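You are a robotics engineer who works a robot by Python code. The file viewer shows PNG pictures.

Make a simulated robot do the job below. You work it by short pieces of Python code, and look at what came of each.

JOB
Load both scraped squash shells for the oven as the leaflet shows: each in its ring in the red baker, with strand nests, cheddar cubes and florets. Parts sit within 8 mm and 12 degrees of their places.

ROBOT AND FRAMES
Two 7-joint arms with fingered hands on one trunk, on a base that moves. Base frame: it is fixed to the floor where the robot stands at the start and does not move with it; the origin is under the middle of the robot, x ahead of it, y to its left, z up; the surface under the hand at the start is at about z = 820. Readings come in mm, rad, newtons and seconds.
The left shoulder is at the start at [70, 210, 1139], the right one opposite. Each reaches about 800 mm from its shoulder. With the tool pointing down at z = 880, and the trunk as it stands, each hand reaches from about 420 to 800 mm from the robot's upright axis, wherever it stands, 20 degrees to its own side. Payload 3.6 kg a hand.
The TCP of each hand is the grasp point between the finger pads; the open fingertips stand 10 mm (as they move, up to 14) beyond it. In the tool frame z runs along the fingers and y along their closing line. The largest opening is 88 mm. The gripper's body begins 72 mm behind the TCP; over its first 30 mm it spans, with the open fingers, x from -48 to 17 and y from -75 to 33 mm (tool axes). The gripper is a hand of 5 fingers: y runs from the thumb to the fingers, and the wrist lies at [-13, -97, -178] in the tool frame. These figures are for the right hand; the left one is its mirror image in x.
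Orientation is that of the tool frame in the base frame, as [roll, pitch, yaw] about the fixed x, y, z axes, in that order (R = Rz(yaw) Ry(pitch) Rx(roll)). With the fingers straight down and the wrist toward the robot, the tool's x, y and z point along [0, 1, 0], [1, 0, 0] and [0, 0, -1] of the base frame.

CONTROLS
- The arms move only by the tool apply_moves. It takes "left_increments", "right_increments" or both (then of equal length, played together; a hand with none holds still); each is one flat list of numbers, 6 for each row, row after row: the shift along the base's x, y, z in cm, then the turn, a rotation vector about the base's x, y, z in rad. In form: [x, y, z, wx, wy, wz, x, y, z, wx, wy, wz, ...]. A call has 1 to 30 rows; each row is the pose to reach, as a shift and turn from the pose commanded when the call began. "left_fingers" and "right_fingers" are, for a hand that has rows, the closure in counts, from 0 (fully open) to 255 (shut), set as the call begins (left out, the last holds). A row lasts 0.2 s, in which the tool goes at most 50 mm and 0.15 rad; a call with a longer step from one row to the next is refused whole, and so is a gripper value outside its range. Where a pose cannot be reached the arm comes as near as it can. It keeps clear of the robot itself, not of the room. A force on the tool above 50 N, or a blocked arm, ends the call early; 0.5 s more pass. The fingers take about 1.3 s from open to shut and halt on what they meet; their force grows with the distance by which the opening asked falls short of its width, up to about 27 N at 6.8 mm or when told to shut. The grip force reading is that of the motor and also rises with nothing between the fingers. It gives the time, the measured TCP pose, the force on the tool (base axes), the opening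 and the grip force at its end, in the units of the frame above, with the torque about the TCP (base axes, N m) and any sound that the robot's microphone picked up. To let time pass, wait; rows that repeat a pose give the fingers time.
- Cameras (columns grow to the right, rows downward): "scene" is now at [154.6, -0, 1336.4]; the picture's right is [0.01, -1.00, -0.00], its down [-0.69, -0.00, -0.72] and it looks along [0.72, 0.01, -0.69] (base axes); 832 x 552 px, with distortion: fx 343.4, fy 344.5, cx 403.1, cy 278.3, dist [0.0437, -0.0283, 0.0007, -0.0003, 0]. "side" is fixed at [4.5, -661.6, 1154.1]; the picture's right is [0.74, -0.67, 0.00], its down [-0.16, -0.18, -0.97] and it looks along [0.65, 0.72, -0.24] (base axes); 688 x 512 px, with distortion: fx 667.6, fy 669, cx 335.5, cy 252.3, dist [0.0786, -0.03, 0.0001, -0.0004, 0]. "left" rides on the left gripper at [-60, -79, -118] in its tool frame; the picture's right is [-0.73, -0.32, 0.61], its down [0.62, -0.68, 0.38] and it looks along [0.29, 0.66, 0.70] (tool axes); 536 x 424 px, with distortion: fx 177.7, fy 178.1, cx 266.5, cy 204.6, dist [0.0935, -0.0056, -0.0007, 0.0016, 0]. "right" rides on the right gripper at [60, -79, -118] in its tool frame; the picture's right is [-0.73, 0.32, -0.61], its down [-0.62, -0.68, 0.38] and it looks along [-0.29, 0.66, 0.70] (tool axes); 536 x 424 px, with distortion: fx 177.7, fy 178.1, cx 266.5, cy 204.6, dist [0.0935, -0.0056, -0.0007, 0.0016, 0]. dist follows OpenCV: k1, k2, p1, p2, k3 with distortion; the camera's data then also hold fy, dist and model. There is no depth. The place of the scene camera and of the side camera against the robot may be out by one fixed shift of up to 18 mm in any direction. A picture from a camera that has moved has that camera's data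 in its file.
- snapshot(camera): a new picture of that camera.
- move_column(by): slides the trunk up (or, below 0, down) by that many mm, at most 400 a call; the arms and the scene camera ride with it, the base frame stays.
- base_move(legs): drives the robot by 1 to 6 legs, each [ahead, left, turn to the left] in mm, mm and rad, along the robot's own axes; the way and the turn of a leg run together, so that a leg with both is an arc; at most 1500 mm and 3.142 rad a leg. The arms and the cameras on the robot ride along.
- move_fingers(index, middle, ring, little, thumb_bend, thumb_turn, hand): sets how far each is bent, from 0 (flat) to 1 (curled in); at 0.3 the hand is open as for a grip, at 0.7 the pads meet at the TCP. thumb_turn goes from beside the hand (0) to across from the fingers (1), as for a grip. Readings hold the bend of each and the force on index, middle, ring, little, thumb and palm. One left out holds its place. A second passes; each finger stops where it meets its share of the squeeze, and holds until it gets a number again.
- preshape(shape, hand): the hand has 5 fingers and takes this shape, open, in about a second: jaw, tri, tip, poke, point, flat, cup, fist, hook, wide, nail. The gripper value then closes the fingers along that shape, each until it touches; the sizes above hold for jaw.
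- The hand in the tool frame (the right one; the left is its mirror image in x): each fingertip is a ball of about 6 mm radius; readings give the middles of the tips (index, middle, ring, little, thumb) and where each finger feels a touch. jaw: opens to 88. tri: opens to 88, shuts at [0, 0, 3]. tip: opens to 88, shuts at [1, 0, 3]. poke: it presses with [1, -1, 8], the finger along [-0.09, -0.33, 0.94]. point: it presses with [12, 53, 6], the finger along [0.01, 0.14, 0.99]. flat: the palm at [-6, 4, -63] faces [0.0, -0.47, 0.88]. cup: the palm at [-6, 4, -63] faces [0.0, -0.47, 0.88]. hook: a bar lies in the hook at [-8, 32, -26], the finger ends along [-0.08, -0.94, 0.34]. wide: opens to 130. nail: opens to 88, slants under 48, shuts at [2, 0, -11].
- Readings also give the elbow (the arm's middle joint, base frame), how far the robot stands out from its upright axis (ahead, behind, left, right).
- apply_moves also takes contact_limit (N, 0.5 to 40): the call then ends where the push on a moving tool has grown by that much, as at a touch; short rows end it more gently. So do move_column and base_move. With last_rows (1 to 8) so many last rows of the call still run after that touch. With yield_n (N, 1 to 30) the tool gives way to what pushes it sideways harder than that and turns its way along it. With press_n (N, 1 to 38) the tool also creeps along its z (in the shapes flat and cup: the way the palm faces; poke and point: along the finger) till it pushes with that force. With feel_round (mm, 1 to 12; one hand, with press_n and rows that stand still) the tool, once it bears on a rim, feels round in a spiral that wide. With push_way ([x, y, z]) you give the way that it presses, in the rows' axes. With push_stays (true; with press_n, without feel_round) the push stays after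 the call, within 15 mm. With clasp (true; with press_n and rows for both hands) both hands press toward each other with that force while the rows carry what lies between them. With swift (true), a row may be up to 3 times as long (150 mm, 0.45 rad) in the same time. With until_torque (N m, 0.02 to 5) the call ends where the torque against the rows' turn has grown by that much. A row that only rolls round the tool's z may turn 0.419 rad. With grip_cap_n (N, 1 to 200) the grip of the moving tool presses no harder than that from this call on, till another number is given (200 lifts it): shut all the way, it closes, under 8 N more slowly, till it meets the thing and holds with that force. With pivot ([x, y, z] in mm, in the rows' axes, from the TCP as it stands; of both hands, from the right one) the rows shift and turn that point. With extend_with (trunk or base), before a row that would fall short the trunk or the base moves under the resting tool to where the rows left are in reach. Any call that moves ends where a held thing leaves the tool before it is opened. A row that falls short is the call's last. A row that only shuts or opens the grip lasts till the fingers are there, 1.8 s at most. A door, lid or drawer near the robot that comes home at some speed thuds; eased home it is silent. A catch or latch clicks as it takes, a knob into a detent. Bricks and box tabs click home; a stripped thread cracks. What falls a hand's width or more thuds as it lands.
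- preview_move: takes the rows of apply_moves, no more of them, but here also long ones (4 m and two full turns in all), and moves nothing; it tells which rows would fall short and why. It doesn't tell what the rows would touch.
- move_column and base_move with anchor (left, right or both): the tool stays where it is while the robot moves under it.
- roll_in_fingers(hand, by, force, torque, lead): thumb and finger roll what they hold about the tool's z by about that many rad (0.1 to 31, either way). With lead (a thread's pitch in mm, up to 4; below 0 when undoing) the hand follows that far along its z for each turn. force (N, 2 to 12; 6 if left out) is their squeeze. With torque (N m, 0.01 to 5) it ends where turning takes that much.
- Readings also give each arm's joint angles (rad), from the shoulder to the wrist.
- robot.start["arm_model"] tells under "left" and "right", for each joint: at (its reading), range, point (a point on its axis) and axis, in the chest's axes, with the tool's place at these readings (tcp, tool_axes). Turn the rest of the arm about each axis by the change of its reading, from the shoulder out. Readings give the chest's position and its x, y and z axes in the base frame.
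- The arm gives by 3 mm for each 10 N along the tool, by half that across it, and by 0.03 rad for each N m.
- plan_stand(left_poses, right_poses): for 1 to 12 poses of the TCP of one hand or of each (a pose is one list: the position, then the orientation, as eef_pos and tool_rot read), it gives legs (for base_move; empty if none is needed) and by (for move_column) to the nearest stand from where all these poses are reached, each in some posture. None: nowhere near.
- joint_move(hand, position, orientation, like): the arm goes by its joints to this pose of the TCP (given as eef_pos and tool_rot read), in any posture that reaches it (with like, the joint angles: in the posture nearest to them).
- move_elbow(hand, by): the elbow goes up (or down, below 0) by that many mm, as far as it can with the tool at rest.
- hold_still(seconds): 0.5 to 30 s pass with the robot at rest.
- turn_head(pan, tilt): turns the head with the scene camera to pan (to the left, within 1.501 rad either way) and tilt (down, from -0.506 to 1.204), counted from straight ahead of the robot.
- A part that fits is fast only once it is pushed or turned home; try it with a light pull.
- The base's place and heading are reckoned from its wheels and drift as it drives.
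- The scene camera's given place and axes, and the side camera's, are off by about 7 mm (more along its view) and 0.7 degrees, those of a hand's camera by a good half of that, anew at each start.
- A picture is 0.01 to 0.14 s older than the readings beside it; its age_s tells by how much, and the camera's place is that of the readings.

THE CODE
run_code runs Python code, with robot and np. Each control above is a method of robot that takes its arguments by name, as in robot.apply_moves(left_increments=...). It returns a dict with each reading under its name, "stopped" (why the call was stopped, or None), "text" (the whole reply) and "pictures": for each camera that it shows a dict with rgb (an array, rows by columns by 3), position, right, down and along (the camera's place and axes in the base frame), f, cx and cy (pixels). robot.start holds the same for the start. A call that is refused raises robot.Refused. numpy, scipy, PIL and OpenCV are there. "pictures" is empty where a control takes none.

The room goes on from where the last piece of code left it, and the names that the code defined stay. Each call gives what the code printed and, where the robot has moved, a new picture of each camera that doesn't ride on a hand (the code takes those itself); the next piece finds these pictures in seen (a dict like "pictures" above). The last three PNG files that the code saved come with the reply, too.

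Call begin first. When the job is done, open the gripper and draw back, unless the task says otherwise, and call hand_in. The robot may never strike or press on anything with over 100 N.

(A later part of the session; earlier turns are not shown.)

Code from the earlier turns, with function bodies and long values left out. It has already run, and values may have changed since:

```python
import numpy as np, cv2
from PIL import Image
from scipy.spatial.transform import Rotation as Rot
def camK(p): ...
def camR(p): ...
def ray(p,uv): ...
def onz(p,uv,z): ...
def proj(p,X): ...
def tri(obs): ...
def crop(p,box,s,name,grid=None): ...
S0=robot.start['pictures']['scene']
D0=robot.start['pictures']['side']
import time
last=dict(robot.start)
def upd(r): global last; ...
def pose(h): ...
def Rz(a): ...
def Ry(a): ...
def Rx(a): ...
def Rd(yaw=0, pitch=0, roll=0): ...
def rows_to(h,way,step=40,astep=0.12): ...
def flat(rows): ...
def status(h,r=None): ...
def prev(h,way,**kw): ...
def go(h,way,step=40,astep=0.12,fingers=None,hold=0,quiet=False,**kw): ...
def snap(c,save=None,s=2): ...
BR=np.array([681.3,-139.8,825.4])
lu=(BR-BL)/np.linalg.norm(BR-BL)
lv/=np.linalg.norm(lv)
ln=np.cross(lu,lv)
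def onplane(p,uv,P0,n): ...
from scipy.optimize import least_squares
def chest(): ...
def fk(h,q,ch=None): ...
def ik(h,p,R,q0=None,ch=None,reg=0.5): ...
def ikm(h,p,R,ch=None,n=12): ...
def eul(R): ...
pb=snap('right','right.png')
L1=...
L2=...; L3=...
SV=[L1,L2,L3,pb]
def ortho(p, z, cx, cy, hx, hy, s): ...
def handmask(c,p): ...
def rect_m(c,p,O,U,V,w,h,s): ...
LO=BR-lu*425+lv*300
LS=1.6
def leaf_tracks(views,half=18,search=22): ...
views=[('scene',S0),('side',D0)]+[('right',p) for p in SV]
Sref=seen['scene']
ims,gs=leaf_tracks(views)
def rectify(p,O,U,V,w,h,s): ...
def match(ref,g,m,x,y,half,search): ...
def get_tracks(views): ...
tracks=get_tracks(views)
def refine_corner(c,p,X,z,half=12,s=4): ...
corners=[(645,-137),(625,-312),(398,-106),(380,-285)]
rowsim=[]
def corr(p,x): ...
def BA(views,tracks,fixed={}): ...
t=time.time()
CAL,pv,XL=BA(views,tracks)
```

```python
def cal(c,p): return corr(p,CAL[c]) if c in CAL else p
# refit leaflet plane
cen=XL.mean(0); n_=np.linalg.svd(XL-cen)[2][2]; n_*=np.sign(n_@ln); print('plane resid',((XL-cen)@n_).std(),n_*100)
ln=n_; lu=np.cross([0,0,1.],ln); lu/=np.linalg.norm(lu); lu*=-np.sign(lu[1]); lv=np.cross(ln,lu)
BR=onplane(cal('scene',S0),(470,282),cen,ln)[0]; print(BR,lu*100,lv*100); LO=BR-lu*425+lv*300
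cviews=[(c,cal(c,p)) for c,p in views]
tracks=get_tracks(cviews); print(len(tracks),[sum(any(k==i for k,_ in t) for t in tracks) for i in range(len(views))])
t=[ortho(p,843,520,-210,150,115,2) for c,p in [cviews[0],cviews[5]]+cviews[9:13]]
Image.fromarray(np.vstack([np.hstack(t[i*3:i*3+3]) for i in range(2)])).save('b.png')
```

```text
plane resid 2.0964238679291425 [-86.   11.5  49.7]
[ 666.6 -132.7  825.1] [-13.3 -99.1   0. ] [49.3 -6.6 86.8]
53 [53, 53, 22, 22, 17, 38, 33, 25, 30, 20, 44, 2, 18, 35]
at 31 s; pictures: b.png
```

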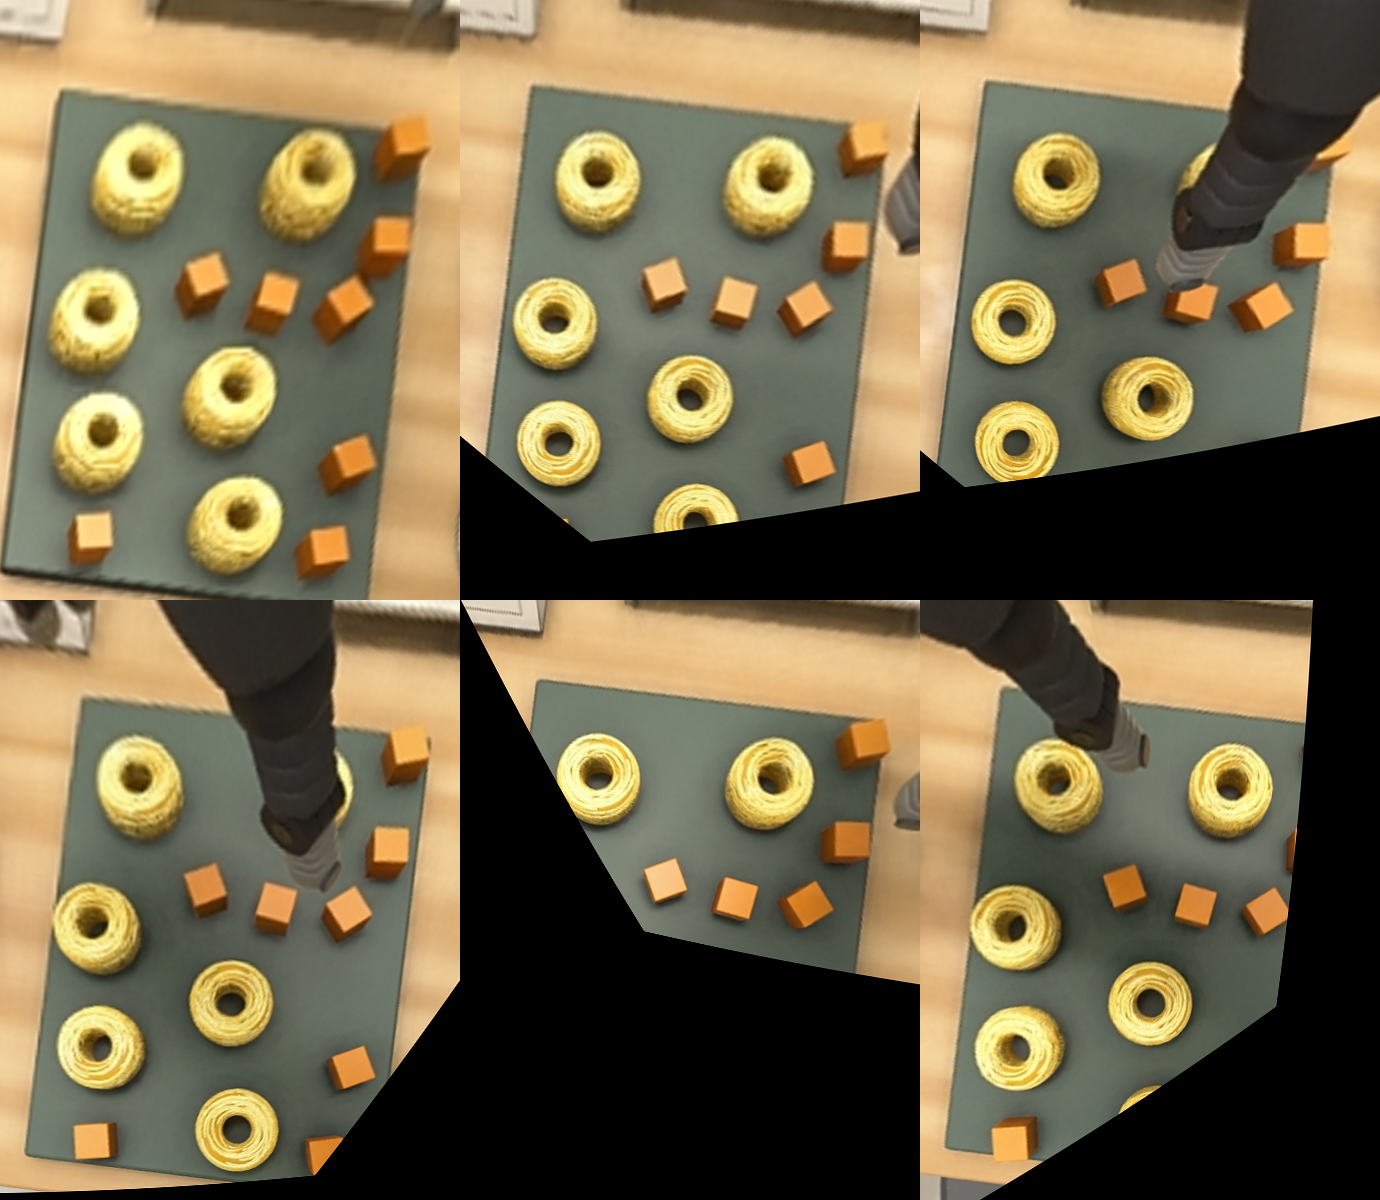

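```python
from scipy import ndimage as ndi
def o2w(u,v,cx,cy,hx,hy,s): return np.array([cx+hx-(v+.5)/s, cy+hy-(u+.5)/s])
nests=[o2w(u,v,520,-210,150,115,2) for u,v in [(137,178),(310,180),(94,322),(230,400),(98,444),(236,528)]]
cubes=[o2w(u,v,520,-210,150,115,2) for u,v in [(205,282),(275,300),(346,306),(388,244),(405,144),(350,464),(326,550),(92,540)]]
print(np.array(nests),np.array(cubes))
def blob(c,p,xy,z,kind,half=32,s=3):
    im,m=rect_m(c,p,np.array([xy[0]+half,xy[1]+half,z]),np.array([0,-1.,0]),np.array([-1.,0,0]),2*half,2*half,s)
    f=im.astype(float); R_,G_,B_=f[...,0],f[...,1],f[...,2]
    sig=(R_-B_)/(R_+B_+1)
    if kind=='cube': b=((R_-G_)/(R_+G_+1)>0.09)
    else: b=(R_-B_>30)&(sig>0.12)
    b=ndi.binary_fill_holes(ndi.binary_opening(b,iterations=1))
    lab,n=ndi.label(b); l=lab[half*s,half*s]
    if l==0: return None
    bb=lab==l
    dil=ndi.binary_dilation(bb,iterations=4)
    if dil[0].any() or dil[-1].any() or dil[:,0].any() or dil[:,-1].any() or not m[dil].all(): return None
    v,u=ndi.center_of_mass(bb)
    return np.r_[o2w(u,v,xy[0],xy[1],half,half,s),z],bb.sum()/s/s
def board_tracks(cviews):
    tr=[]
    for kind,L in [('nest',nests),('cube',cubes)]:
        for xy in L:
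            ob=[]
            for k,(c,p) in enumerate(cviews):
                if c=='side': continue
                r=blob(c,p,xy,835,kind,half=36)
                if r and (r[1]<2000 if kind=='nest' else r[1]<720): ob.append((k,proj(p,r[0])[0]))
            print(kind,xy,[k for k,_ in ob])
            if len(ob)>=3: tr.append(ob)
    return tr
bt=board_tracks(cviews)
t=time.time(); CAL,pv,XX=BA(views,tracks+bt); print(time.time()-t)
print(XX[len(tracks):])
XL=XX[:len(tracks)]; cen=XL.mean(0); n_=np.linalg.svd(XL-cen)[2][2]; n_*=np.sign(n_@ln); print('plane resid',((XL-cen)@n_).std(),n_*100)
```

```text
[[ 580.8 -163.8]
 [ 579.8 -250.2]
 [ 508.8 -142.2]
 [ 469.8 -210.2]
 [ 447.8 -144.2]
 [ 405.8 -213.2]] [[ 528.8 -197.8]
 [ 519.8 -232.8]
 [ 516.8 -268.2]
 [ 547.8 -289.2]
 [ 597.8 -297.8]
 [ 437.8 -270.2]
 [ 394.8 -258.2]
 [ 399.8 -141.2]]
nest [ 580.8 -163.8] [5, 9, 13]
nest [ 579.8 -250.2] [5, 11, 12, 13]
nest [ 508.8 -142.2] [5, 8, 9]
code11:5: RuntimeWarning: overflow encountered in cast
  uv=proj(p,X.reshape(-1,3)).reshape(X.shape[0],X.shape[1],2).astype(np.float32)
nest [ 469.8 -210.2] [5, 9, 10, 12]
nest [ 447.8 -144.2] [0, 5, 10, 12]
nest [ 405.8 -213.2] [0, 10]
cube [ 528.8 -197.8] [0, 5, 10, 11, 12]
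cube [ 519.8 -232.8] [0, 5, 11, 12]
cube [ 516.8 -268.2] [5, 9, 10, 11]
cube [ 547.8 -289.2] []
cube [ 597.8 -297.8] []
cube [ 437.8 -270.2] [0, 5, 10]
cube [ 394.8 -258.2] [0]
cube [ 399.8 -141.2] [0, 10]
rms px 0.07541710980600992
right [ 0.8  1.4 -3.6] [0.04, 0.08, 0.59] sd [0.5 0.6 0.5] [0.06, 0.08, 0.07]
scene [-1.9  9.5 -3.7] [-0.0, -0.03, -0.22] sd [2.4 2.9 1.2] [0.24, 0.2, 0.12]
side [-14.3   2.6 -12.2] [-0.06, -0.14, 0.18] sd [2.  2.1 1.7] [0.13, 0.14, 0.13]
per view rms [0.2 0.3 0.4] [0.3 0.4 0.3]
16.95361566543579
[[ 579.1 -166.2  842.8]
 [ 577.4 -252.3  840.4]
 [ 508.5 -144.7  841.2]
 [ 470.1 -211.9  843.1]
 [ 448.1 -146.4  842.2]
 [ 528.3 -199.4  839.6]
 [ 519.1 -234.8  839.4]
 [ 515.6 -270.3  840.1]
 [ 437.3 -272.1  841.5]]
plane resid 0.1274237512464975 [-85.9  10.7  50. ]
at 31 s; pictures: none, as the robot has not moved
```

```python
ln=n_; lu=np.cross([0,0,1.],ln); lu/=np.linalg.norm(lu); lu*=-np.sign(lu[1]); lv=np.cross(ln,lu)
BR=onplane(cal('scene',S0),(470,282),cen,ln)[0]; LO=BR-lu*425+lv*300
go('right',[((500,-330,1030),Rd(10,15))])
LV=[]
for p,R in [((560,380,1020),Rd(-20,10)),((600,440,980),Rd(0,5)),((560,420,980),Rd(-60,5)),((560,250,970),Rd(-30,5)),((680,430,1000),Rd(-10,25)),((560,440,1000),Rd(-95,25))]:
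    r=robot.preview_move(left_increments=flat(rows_to('left',[(p,R)],150,0.4)))
    if 'short' in r['text']: print(p,r['text']); continue
    go('left',[(p,R)],step=35,hold=2)
    print('   ',last['left_joint angles'],last['left_elbow'])
    LV.append(snap('left'))
ims=[p['rgb'] for p in LV]
while len(ims)<6: ims.append(np.zeros_like(ims[0]))
Image.fromarray(np.vstack([np.hstack(ims[i*3:i*3+3]) for i in range(2)])).save('a.png')
crop(D0,(100,205,330,330),5,'b.png',20)
```

```text
right t=32.6 pos=[ 500.3 -328.2 1029.7] z=[0.258, 0.048, -0.965] yaw=10.3 F=[0.6, -0.3, -0.1] T=[-0.01, 0.02, -0.02] w=87.8 gf=0.1 ff=[0.0, 0.0, 0.0, 0.0, 0.0, 0.1] stopped=None
left t=34.1 pos=[ 561.2  379.  1020.1] z=[0.166, -0.063, -0.984] yaw=-19.8 F=[0.8, 0.4, -0.5] T=[-0.03, 0.02, 0.01] w=87.9 gf=0.0 ff=[0.0, 0.0, 0.0, 0.0, 0.0, 0.1] stopped=None
    [2.058, 1.344, -2.023, 1.705, 1.688, -0.756, -0.012] [158.3, 502.2, 1172.1]
left t=35.4 pos=[598.8 440.1 981.1] z=[0.087, -0.0, -0.996] yaw=-0.2 F=[0.9, 0.4, -0.4] T=[-0.02, -0.02, -0.02] w=87.9 gf=0.0 ff=[0.0, 0.0, 0.1, 0.0, 0.1, 0.1] stopped=None
    [1.97, 1.216, -2.068, 1.482, 1.503, -0.752, 0.321] [193.9, 490.7, 1178.9]
left t=37.9 pos=[561.6 419.6 979.8] z=[0.046, -0.075, -0.996] yaw=-59.9 F=[-0.4, 0.1, 0.3] T=[0.03, -0.02, 0.0] w=87.9 gf=0.1 ff=[0.1, 0.0, 0.1, 0.0, 0.0, 0.0] stopped=None
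    [1.74, 1.138, -1.813, 1.091, 2.361, -1.225, -1.244] [223.2, 477.7, 1160.2]
left t=39.5 pos=[558.6 251.4 970.3] z=[0.076, -0.047, -0.996] yaw=-30.2 F=[0.0, 0.4, 0.1] T=[0.03, 0.01, -0.02] w=87.9 gf=0.0 ff=[0.0, 0.0, 0.0, 0.0, 0.0, 0.0] stopped=None
    [1.983, 1.105, -2.1, 1.834, 1.548, -0.649, 0.232] [221.6, 471.7, 1193.7]
left t=41.6 pos=[681.  429.  998.3] z=[0.414, -0.074, -0.907] yaw=-9.9 F=[0.0, -1.0, -0.1] T=[0.02, 0.02, -0.03] w=87.9 gf=0.0 ff=[0.0, 0.1, 0.0, 0.0, 0.0, 0.0] stopped=None
    [1.737, 1.114, -1.902, 1.253, 1.843, -0.344, -0.162] [231.4, 472.1, 1160.6]
(560, 440, 1000) left hand would fall short: row 3, 4 (row 3: joint 5, 6 at its end (1 is at the shoulder); short by 19.0 mm and 0.244 rad; no clear posture reaches the last pose from here; it does with the base 141.0 mm ahead and 141.0 to the left; it does with the tool turned by [0.349, -0.367, 0.157] rad about the base axes; with extend_with the robot looks for a place from which the rows are in reach)
left fingertips at the last pose, as now bent (base frame): [[550.0, 395.0, 1020.0], [564.0, 393.0, 1019.0], [578.0, 393.0, 1022.0], [592.0, 401.0, 1036.0], [563.0, 485.0, 978.0]]
at 42 s; pictures: scene, side, a.png, b.png
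```

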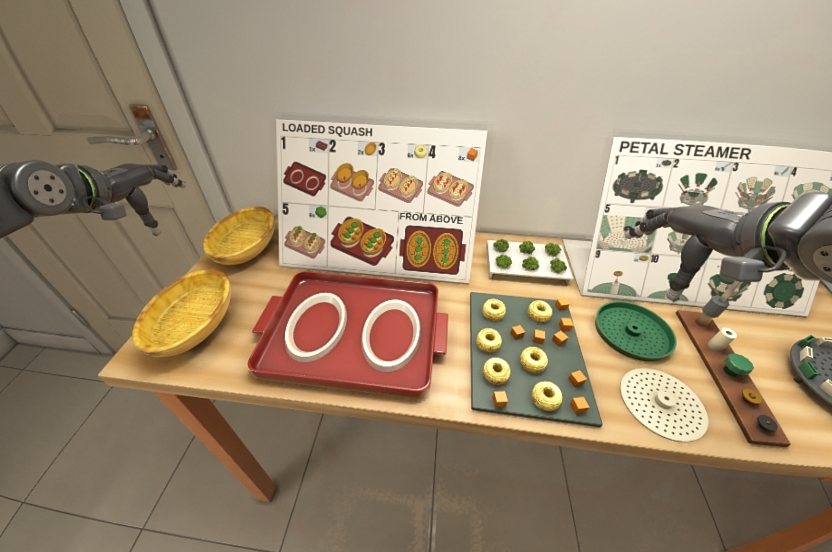

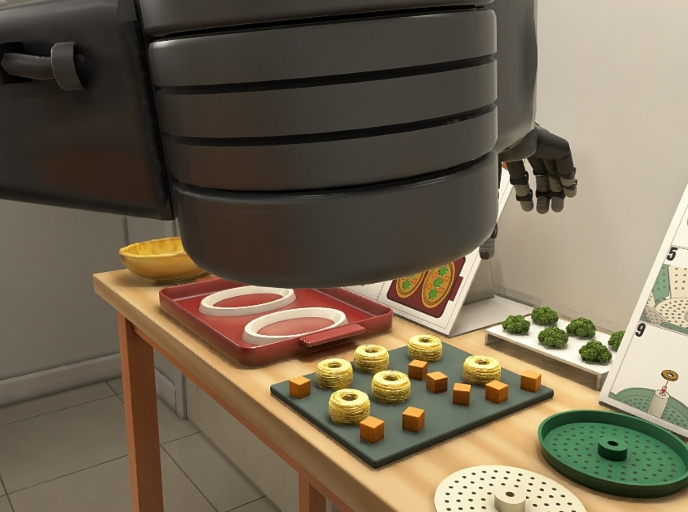

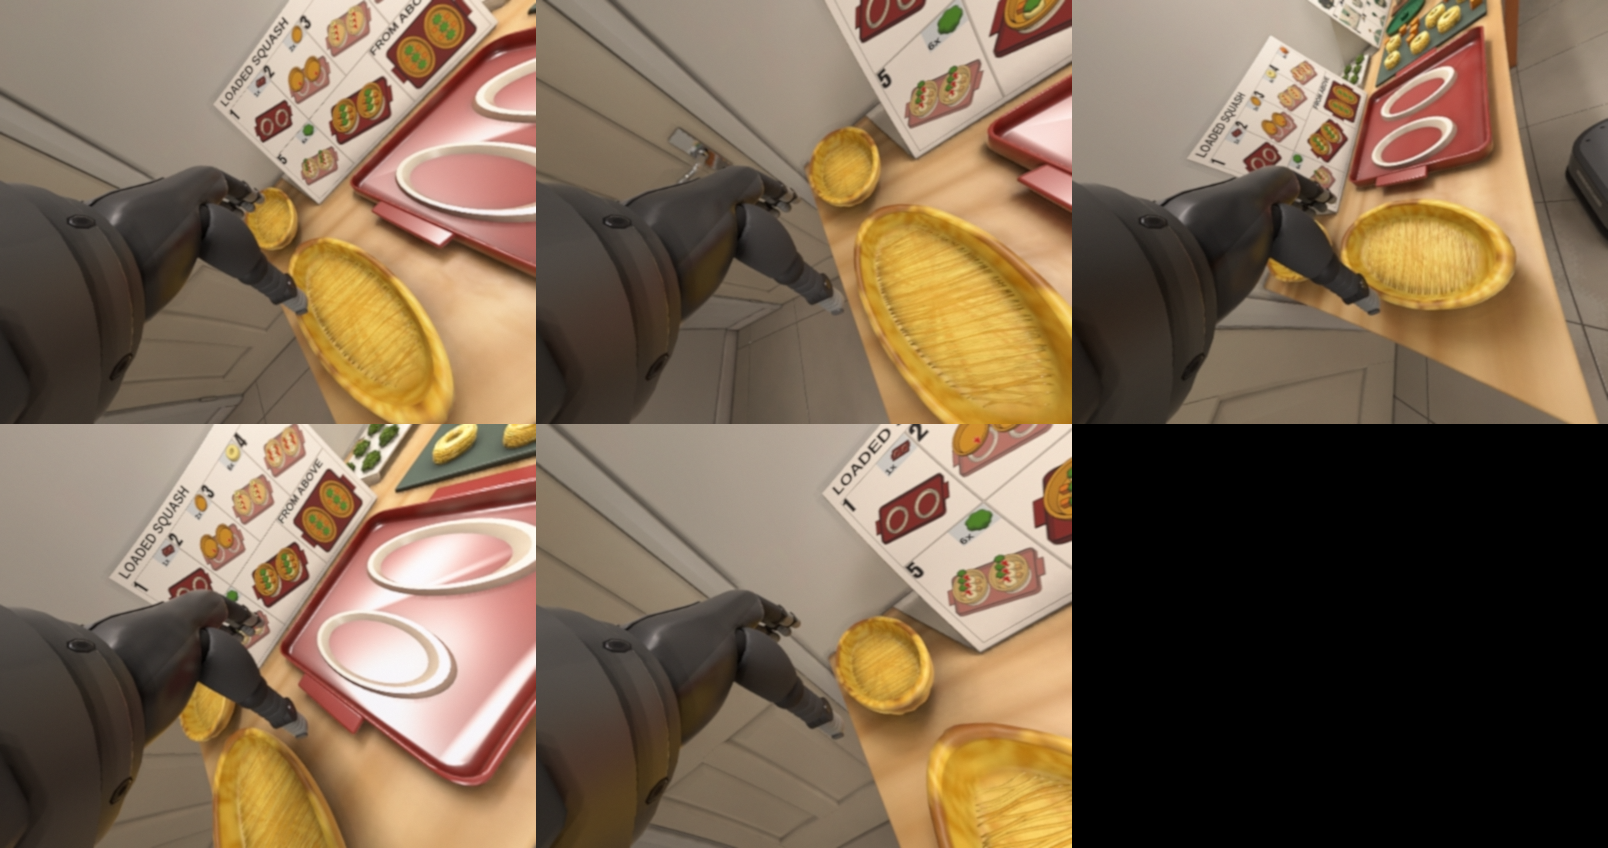

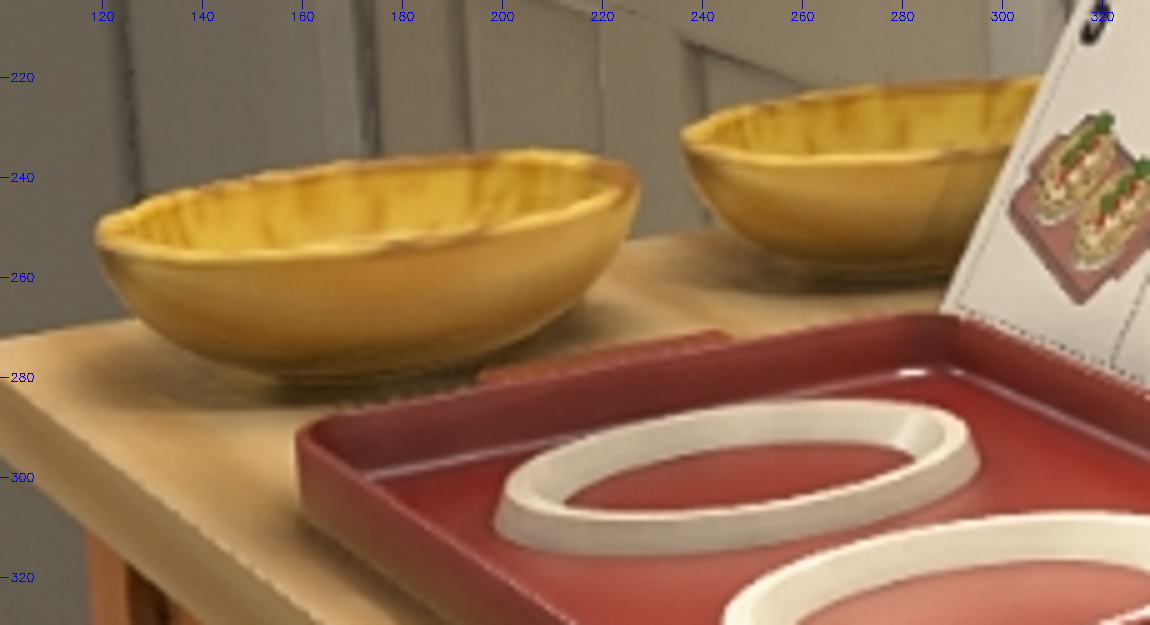

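```python
import warnings; warnings.filterwarnings('ignore')
# leaflet mosaic from refined right-hand views
acc=0;wt=0
for k,(c,p) in enumerate(views):
    if c!='right': continue
    q=corr(p,CAL[c]+pv[k]); im,m=rect_m(c,q,LO,lu,-lv,425,300,LS)
    d=ndi.distance_transform_edt(m).clip(0,40)/40
    g=im.astype(float); g*=200/np.percentile(g[m].mean(1),75) if m.sum()>100 else 0
    w=d/np.linalg.norm(q['position']-(LO+lu*212-lv*150))**3
    acc=acc+g*w[...,None]; wt=wt+w
MOS=(acc/(wt[...,None]+1e-20)).clip(0,255).astype(np.uint8)
MG=cv2.GaussianBlur(cv2.cvtColor(MOS,cv2.COLOR_RGB2GRAY),(0,0),1.6).astype(np.float32)
MP=cv2.goodFeaturesToTrack(MG,90,0.03,28,blockSize=15).reshape(-1,2).astype(int)
def leaf_obs(c,q,search=20):
    im,m=rect_m(c,q,LO,lu,-lv,425,300,LS)
    g=cv2.GaussianBlur(cv2.cvtColor(im,cv2.COLOR_RGB2GRAY),(0,0),1.6).astype(np.float32)
    X=[];U=[]
    for x,y in MP:
        r=match(MG,g,m,x,y,20,search)
        if r and r[2]>0.85:
            X.append(LO+lu*(x+.5)/LS-lv*(y+.5)/LS); U.append(proj(q,LO+lu*(r[0]+.5)/LS-lv*(r[1]+.5)/LS)[0])
    return np.array(X).reshape(-1,3),np.array(U).reshape(-1,2)
def fit_mount(c,ps):
    obs=[leaf_obs(c,cal(c,p)) for p in ps]; print([len(o[0]) for o in obs])
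    sc=np.array([1,1,1,.002,.002,.002])
    def f(x):
        out=[x[:6]/3,(x[6:].reshape(-1,6)/np.array([.5,.5,.5,.6,.6,.6])).ravel()]
        for k,p in enumerate(ps):
            if len(obs[k][0]): out.append(((proj(corr(p,(x[:6]+x[6+6*k:12+6*k])*sc),obs[k][0])-obs[k][1])/0.2).ravel())
        return np.concatenate(out)
    s=least_squares(f,np.zeros(6+6*len(ps)),loss='soft_l1',f_scale=2)
    x=s.x[:6]*sc; print(c,x[:3],np.degrees(x[3:]).round(2).tolist(),'rms',np.sqrt(np.mean(s.fun[6+6*len(ps):]**2))*.2, s.x[6:].reshape(-1,6))
    return x
CAL['left']=fit_mount('left',LV); CAL['left']=fit_mount('left',LV)
t=[ortho(cal('left',p),875,660,395,250,100,1.6) for p in [LV[0],LV[1],LV[2],LV[4]]]+[ortho(cal('scene',S0),875,660,395,250,100,1.6)]
Image.fromarray(np.hstack(t)).save('a.png')
t=[ortho(cal(c,p),843,535,100,135,190,1.8) for c,p in [('right',SV[5]),('right',SV[6]),('left',LV[3]),('scene',Sref)]]
Image.fromarray(np.vstack([np.hstack(t[:2]),np.hstack(t[2:])])).save('b.png')
```

```text
[63, 15, 42, 58, 28]
left [-1.2  2.7 -3.2] [0.69, 0.64, -0.41] rms 0.1593503911019278 [[ 0.7 -0.5  0.3  0.   0.2 -0.2]
 [-0.5 -0.1  0.4 -0.3 -0.2 -0.7]
 [-0.2 -0.3 -0.5  0.4 -0.5  0.1]
 [-0.1  0.4 -0.1 -0.2  0.1  0.4]
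 [ 0.1  0.7 -0.2  0.2  0.5  0.2]]
[68, 15, 49, 58, 29]
left [-1.3  2.6 -3.2] [0.68, 0.66, -0.41] rms 0.1366280666057605 [[ 0.7 -0.6  0.2 -0.   0.2 -0.1]
 [-0.4 -0.2  0.5 -0.3 -0.3 -0.6]
 [-0.3 -0.1 -0.6  0.7 -0.3 -0.1]
 [-0.1  0.3 -0.1 -0.2  0.1  0.3]
 [ 0.1  0.6 -0.2  0.1  0.5  0.4]]
at 42 s; pictures: a.png, b.png
```

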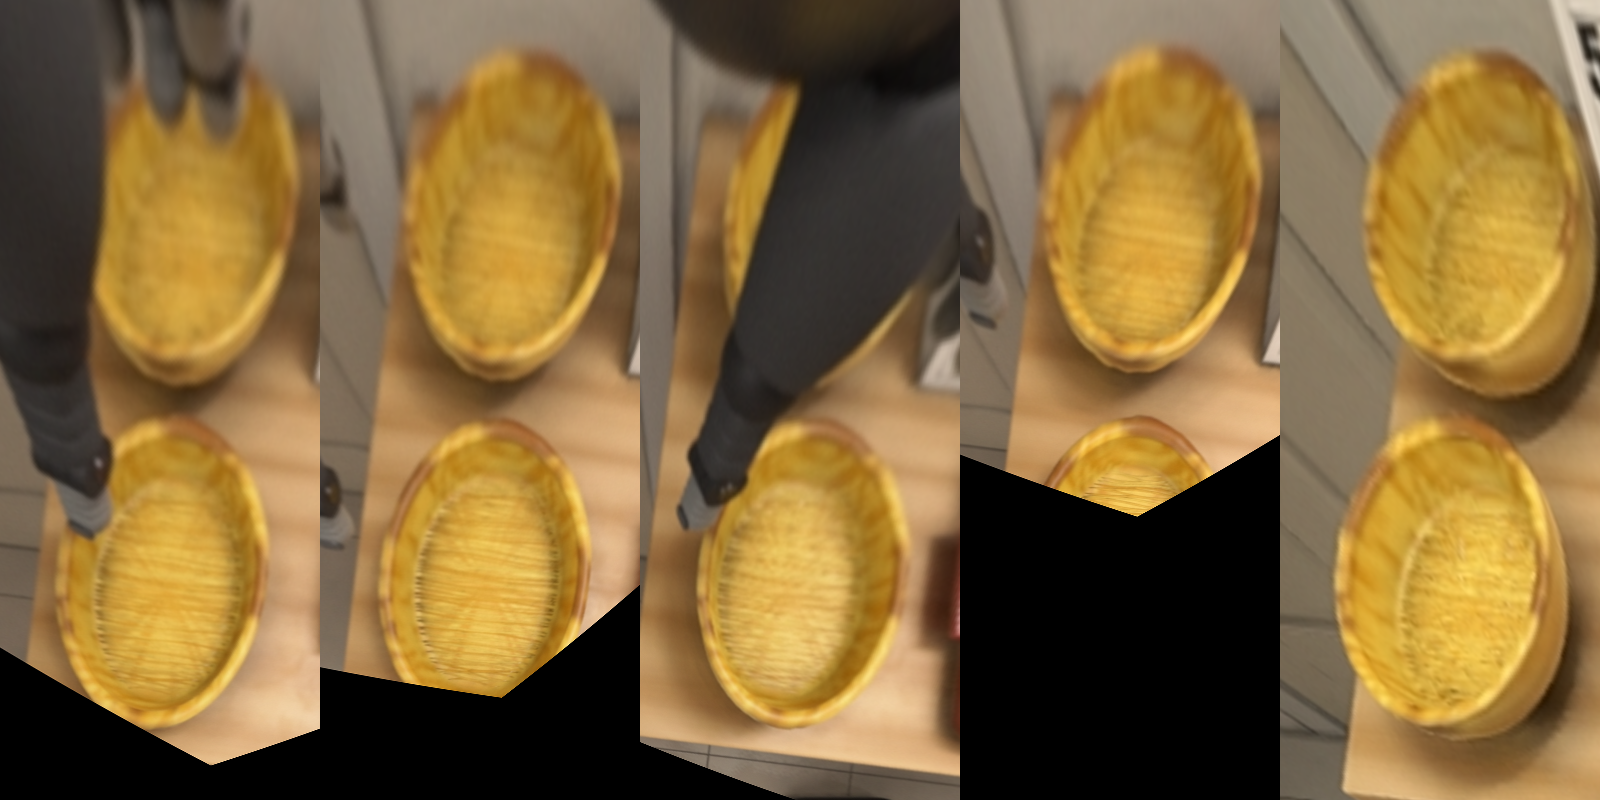

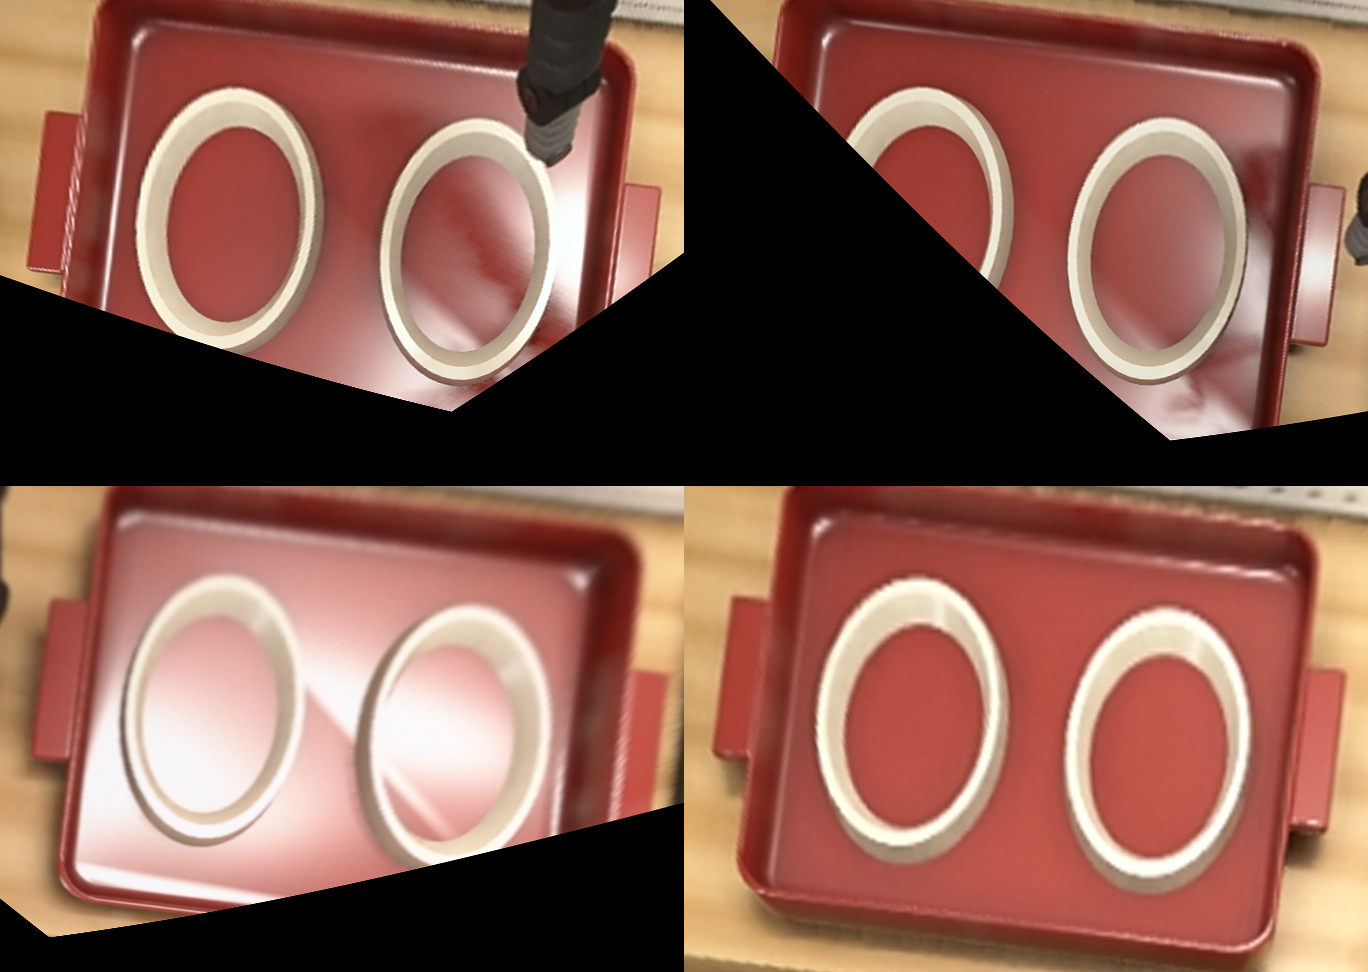

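```python
def ell(cx,cy,z,a,b,th,n=90):
    t=np.linspace(0,2*np.pi,n,endpoint=False); c,s=np.cos(np.radians(th)),np.sin(np.radians(th))
    x,y=a*np.cos(t),b*np.sin(t); nx,ny=b*np.cos(t),a*np.sin(t); nn=np.hypot(nx,ny); nx/=nn; ny/=nn
    return np.c_[cx+c*x-s*y,cy+s*x+c*y,np.full(n,z)],np.c_[c*nx-s*ny,s*nx+c*ny,np.zeros(n)]
def sample(c,p,X):
    sh=X.shape[:-1]; uv=proj(p,X.reshape(-1,3)).astype(np.float32)
    Xc=(X.reshape(-1,3)-np.array(p['position']))@camR(p)
    bad=(Xc[:,2]<=1)|(np.hypot(Xc[:,0],Xc[:,1])>(2.2 if p['f']<200 else 1.55)*Xc[:,2]); uv[bad]=-100
    uv=uv.reshape(sh+(2,))
    im=cv2.remap(p['rgb'].astype(np.float32),uv[...,0],uv[...,1],cv2.INTER_CUBIC)
    m=cv2.remap(handmask(c,p),uv[...,0],uv[...,1],cv2.INTER_LINEAR)>250
    return im,m
def fit_ell(vs,e0,feat,fixed=(),rng_=6,far_only=0.0,thr=0,iters=3,verbose=True):
    # finds the outward falling edge of feat(rgb)
    e=np.array(e0,float); free=[i for i in range(6) if i not in fixed]
    for it in range(iters):
        P,N=ell(*e); ds=np.arange(-rng_,rng_+.01,0.25); obs=[]
        for c,p in vs:
            im,m=sample(c,p,P[:,None,:]+N[:,None,:]*ds[None,:,None])
            g=-ndi.gaussian_filter1d(feat(im),3,axis=1,order=1,mode='nearest'); j=g.argmax(1)
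            v=P-np.array(p['position']); v/=np.linalg.norm(v,axis=1,keepdims=True)
            ok=m.all(1)&(j>1)&(j<len(ds)-2)&(g.max(1)>thr)&((v*N).sum(1)>far_only)
            obs.append((p,proj(p,(P+N*ds[j][:,None])[ok]) if ok.any() else None))
        def f(x):
            ee=e.copy(); ee[free]=x; out=[]
            c_,s_=np.cos(np.radians(ee[5])),np.sin(np.radians(ee[5]))
            for p,uv in obs:
                if uv is None: continue
                Q=onz(p,uv,ee[2])[:,:2]-ee[:2]; u=c_*Q[:,0]+s_*Q[:,1]; w=-s_*Q[:,0]+c_*Q[:,1]
                r=np.hypot(u/ee[3],w/ee[4]); out.append((r-1)*r/np.hypot(u/ee[3]**2,w/ee[4]**2))
            return np.concatenate(out)
        s=least_squares(f,e[free],loss='cauchy',f_scale=0.7); e[free]=s.x
    if verbose: print('ell',e,'n',[0 if o[1] is None else len(o[1]) for o in obs],'med',round(float(np.median(abs(s.fun))),2))
    return e
def draw_ell(im,e,cx,cy,hx,hy,s,col=(0,0,255)):
    P,_=ell(*e)
    for q in P: cv2.circle(im,(int(round((cy+hy-q[1])*s-.5)),int(round((cx+hx-q[0])*s-.5))),1,col,-1)
    return im
rv=[(c,corr(p,CAL[c]+pv[k])) for k,(c,p) in enumerate(views) if k in (0,1,7,8,9,10,12)]+[('left',cal('left',p)) for p in (LV[0],LV[2],LV[3])]
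fw=lambda im: im[...,1]
RR=fit_ell(rv,[531,30,842,73,48,-7],fw,far_only=0.15,thr=2)
RL=fit_ell(rv,[548,166,842,73,48,-7],fw,far_only=0.15,thr=2)
print('spacing',np.linalg.norm(RR[:2]-RL[:2]),np.degrees(np.arctan2(-(RL[0]-RR[0]),RL[1]-RR[1])))
sv=[('left',cal('left',p)) for p in LV]+[('scene',cal('scene',Sref)),('side',cal('side',D0))]
fy=lambda im: (im[...,0]-im[...,2])/(im[...,0]+im[...,2]+1)*100
SA=fit_ell(sv,[552,393,875,97,64,-8],fy,far_only=-0.1,thr=0.5)
SB=fit_ell(sv,[778,372,875,97,64,-8],fy,far_only=-0.1,thr=0.5)
t=[draw_ell(draw_ell(ortho(p,SA[2],660,395,250,100,1.6),SA,660,395,250,100,1.6),SB,660,395,250,100,1.6) for c,p in [sv[0],sv[1],sv[2],sv[4],sv[5]]]
Image.fromarray(np.hstack(t)).save('a.png')
t=[draw_ell(draw_ell(ortho(p,RR[2],535,100,135,190,1.8),RR,535,100,135,190,1.8),RL,535,100,135,190,1.8) for c,p in [rv[2],rv[3],rv[-1],rv[0]]]
Image.fromarray(np.vstack([np.hstack(t[:2]),np.hstack(t[2:])])).save('b.png')
```

```text
ell [533.7  27.  834.5  75.6  51.1  -7. ] n [40, 43, 36, 59, 16, 46, 47, 15, 45, 39] med 0.28
ell [551.3 168.2 834.   75.9  51.2  -7.2] n [42, 43, 43, 19, 0, 46, 45, 27, 46, 41] med 0.36
spacing 142.26928845390145 -7.132627105419042
ell [554.7 395.5 872.8  96.8  62.7 -11. ] n [52, 51, 55, 23, 27, 43, 41] med 1.14
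ell [779.2 375.7 875.1 100.1  61.4  -8.8] n [11, 60, 8, 18, 64, 51, 26] med 1.46
at 42 s; pictures: a.png, b.png
```

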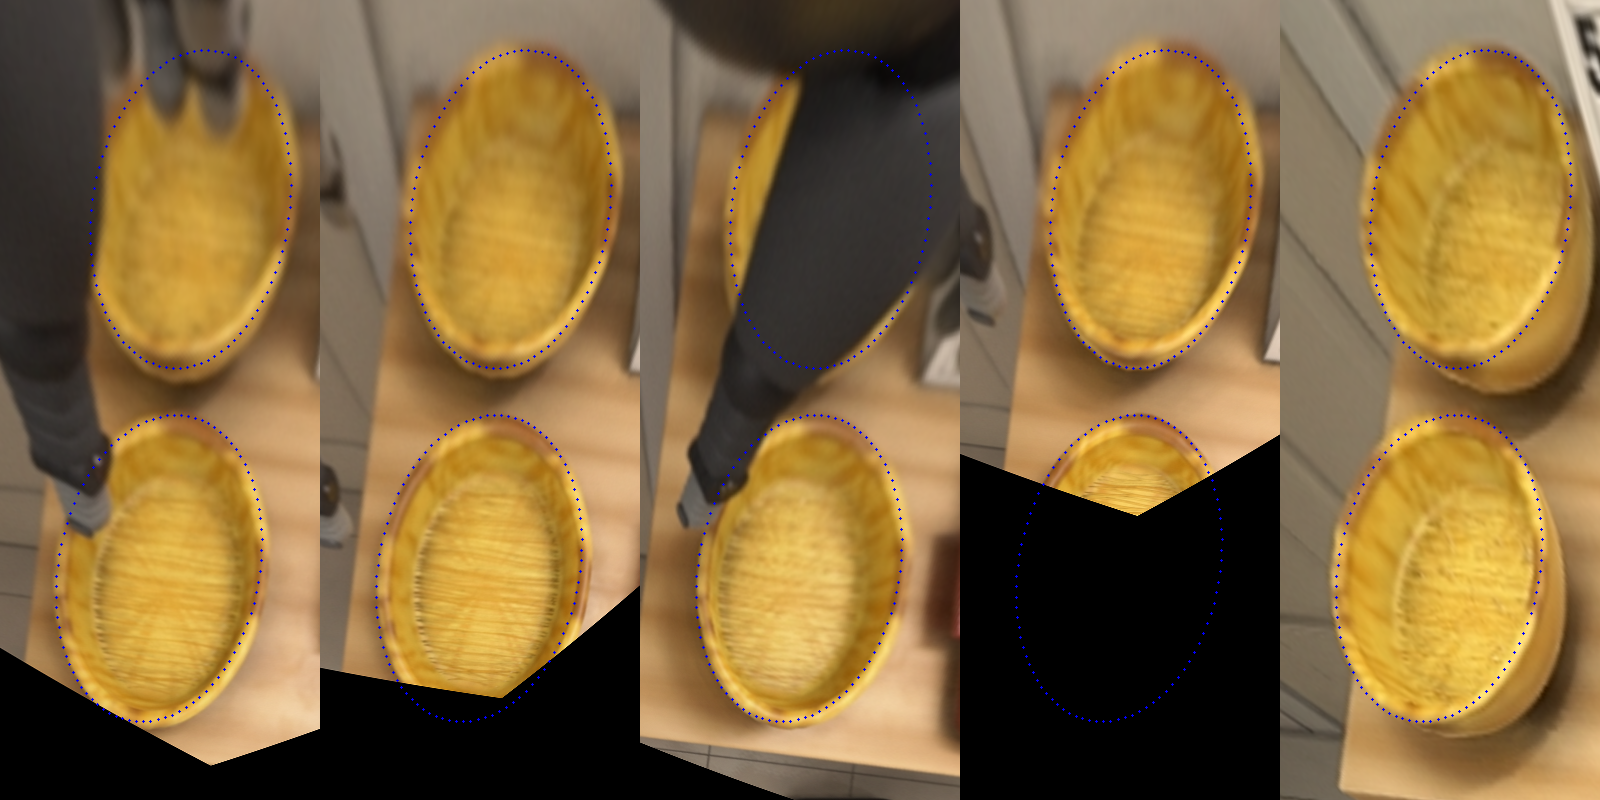

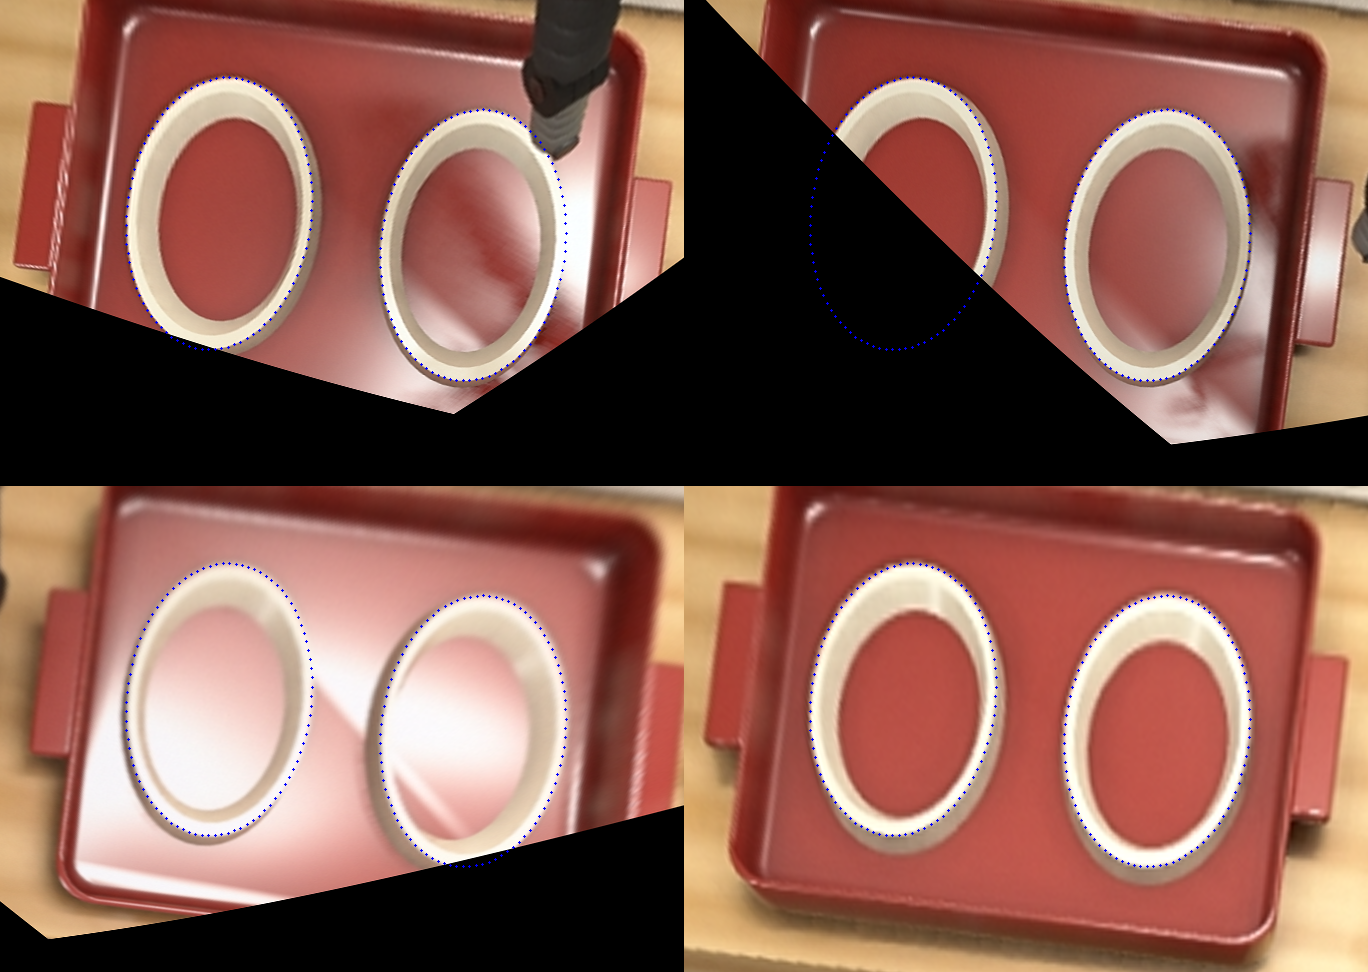

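```python
def fing(h,v,n=1,**kw):
    r=upd(robot.apply_moves(**{h+'_increments':[0.]*6*n,h+'_fingers':int(v)},**kw)); return r
go('left',[((480,400,1000),Rd(-7,30))])
go('right',[((520,-200,1000),Rd(0,0))])
ims=[]
for sh in ['jaw','tri','tip','nail']:
    upd(robot.preshape(shape=sh,hand='right'))
    for v in [0,110,160,200,240]:
        fing('right',v)
        print(sh,v,last['right_gripper_width'],last['right_fingertips'],last['right_bend'])
        if v in(110,200): ims.append(snap('side')['rgb'][80:280,300:520])
Image.fromarray(np.vstack([np.hstack(ims[0::2]),np.hstack(ims[1::2])])).resize((1540,700),Image.BICUBIC).save('a.png')
```

```text
left t=43.6 pos=[ 478.9  400.4 1000.7] z=[0.499, -0.06, -0.865] yaw=-6.8 F=[0.6, -0.2, -0.4] T=[0.01, 0.01, -0.03] w=87.9 gf=0.0 ff=[0.1, 0.0, 0.1, 0.0, 0.0, 0.1] stopped=None
right t=45.0 pos=[ 517.4 -200.4 1000. ] z=[0.0, -0.002, -1.0] yaw=-0.3 F=[-0.2, 0.2, 0.8] T=[0.01, 0.0, -0.01] w=87.8 gf=0.0 ff=[0.1, 0.0, 0.0, 0.0, 0.1, 0.0] stopped=None
jaw 0 87.8 [[5.2, 49.0, 1.9], [-9.2, 49.2, 3.5], [-23.0, 49.8, -0.6], [-35.4, 47.1, -16.3], [-0.1, -50.7, 0.5]] [0.3, 0.3, 0.3, 0.3, 0.3, 0.97]
jaw 110 50.1 [[5.3, 30.8, 4.5], [-8.8, 31.2, 3.3], [-23.0, 32.3, -0.2], [-35.7, 33.4, -10.5], [0.7, -30.8, 2.4]] [0.47, 0.47, 0.47, 0.48, 0.47, 1.0]
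jaw 160 31.4 [[5.2, 22.3, 4.7], [-9.1, 22.4, 3.2], [-22.7, 22.7, -0.1], [-35.9, 25.1, -10.4], [0.5, -23.4, 3.6]] [0.55, 0.56, 0.55, 0.55, 0.56, 1.0]
jaw 200 15.0 [[4.7, 13.3, 2.7], [-9.1, 13.4, 3.3], [-22.6, 16.9, 0.3], [-36.0, 16.8, -9.9], [0.2, -11.4, 1.9]] [0.64, 0.63, 0.61, 0.62, 0.64, 1.0]
jaw 240 4.0 [[4.9, 7.6, 3.7], [-9.5, 7.9, 3.6], [-22.8, 8.2, -0.8], [-35.5, 11.4, -10.8], [0.4, -7.0, 1.8]] [0.69, 0.68, 0.68, 0.67, 0.69, 1.0]
tri 0 88.1 [[6.6, 49.9, 2.5], [-6.7, 50.3, 2.5], [-20.5, -7.0, -44.9], [-30.8, -6.2, -51.9], [-0.2, -49.6, 1.5]] [0.3, 0.3, 0.94, 0.96, 0.3, 0.97]
tri 110 51.0 [[7.0, 30.9, 4.7], [-7.0, 31.3, 2.8], [-20.8, -6.2, -46.6], [-29.7, -6.3, -51.9], [-0.5, -32.3, 3.1]] [0.47, 0.47, 0.95, 0.96, 0.47, 1.0]
tri 160 33.3 [[7.7, 21.7, 3.1], [-6.9, 21.8, 3.5], [-20.8, -6.2, -46.6], [-30.3, -6.9, -51.7], [-0.3, -23.5, 1.9]] [0.55, 0.55, 0.95, 0.96, 0.55, 1.0]
tri 200 18.9 [[8.0, 14.9, 2.5], [-8.0, 14.8, 3.3], [-20.8, -6.0, -46.9], [-30.3, -6.9, -51.7], [-0.3, -16.1, 2.4]] [0.61, 0.61, 0.95, 0.96, 0.61, 1.0]
tri 240 3.8 [[6.8, 8.5, 3.4], [-7.7, 7.8, 1.8], [-20.8, -6.0, -46.9], [-30.3, -6.9, -51.7], [0.0, -9.2, 1.2]] [0.67, 0.68, 0.95, 0.96, 0.68, 1.0]
tip 0 83.3 [[0.1, 49.2, 2.2], [-7.0, -3.2, -39.6], [-20.8, -6.0, -46.9], [-31.3, -7.2, -50.6], [0.7, -50.1, 1.5]] [0.31, 0.93, 0.95, 0.96, 0.33, 0.97]
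tip 110 48.5 [[-0.2, 29.4, 3.0], [-7.6, -3.3, -38.8], [-20.6, -5.7, -46.8], [-30.8, -6.6, -51.9], [0.1, -31.8, 3.4]] [0.48, 0.93, 0.95, 0.96, 0.48, 1.0]
tip 160 32.0 [[-0.6, 22.9, 3.5], [-7.0, -3.2, -40.4], [-20.8, -6.2, -47.1], [-30.7, -6.8, -51.9], [0.2, -21.6, 0.9]] [0.55, 0.93, 0.95, 0.96, 0.55, 1.0]
tip 200 19.2 [[1.1, 13.6, 3.1], [-7.0, -3.2, -40.4], [-21.6, -5.3, -46.3], [-31.1, -6.6, -52.5], [-1.2, -15.5, 1.5]] [0.64, 0.93, 0.95, 0.96, 0.61, 1.0]
tip 240 5.7 [[0.6, 7.6, 2.9], [-7.4, -3.2, -39.3], [-21.4, -5.5, -47.6], [-30.0, -7.0, -52.2], [-0.1, -8.3, 1.5]] [0.68, 0.93, 0.95, 0.96, 0.68, 1.0]
nail 0 78.6 [[-0.4, 45.3, 3.5], [-7.4, -3.2, -39.3], [-20.6, -6.0, -46.4], [-30.0, -7.0, -52.2], [0.0, -50.0, 1.4]] [0.33, 0.93, 0.95, 0.96, 0.34, 0.98]
nail 110 50.0 [[0.9, 30.2, -8.4], [-7.3, -2.3, -40.8], [-20.3, -5.8, -46.9], [-31.9, -6.6, -52.0], [0.2, -30.0, -10.0]] [0.54, 0.93, 0.95, 0.96, 0.38, 1.0]
nail 160 33.0 [[-0.2, 22.3, -10.9], [-8.7, -3.2, -38.9], [-21.3, -5.7, -45.9], [-29.8, -7.3, -53.3], [1.2, -23.3, -11.7]] [0.64, 0.93, 0.95, 0.96, 0.44, 1.0]
nail 200 19.1 [[2.1, 15.0, -10.0], [-6.9, -2.8, -40.4], [-21.0, -5.4, -47.2], [-31.4, -7.3, -51.9], [2.0, -16.1, -10.7]] [0.71, 0.93, 0.95, 0.96, 0.5, 1.0]
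nail 240 5.4 [[3.2, 8.6, -10.4], [-7.1, -2.9, -39.9], [-20.3, -6.8, -46.5], [-30.2, -6.6, -52.3], [2.5, -9.7, -10.8]] [0.74, 0.93, 0.95, 0.96, 0.5, 1.0]
at 72 s; pictures: scene, side, a.png
```

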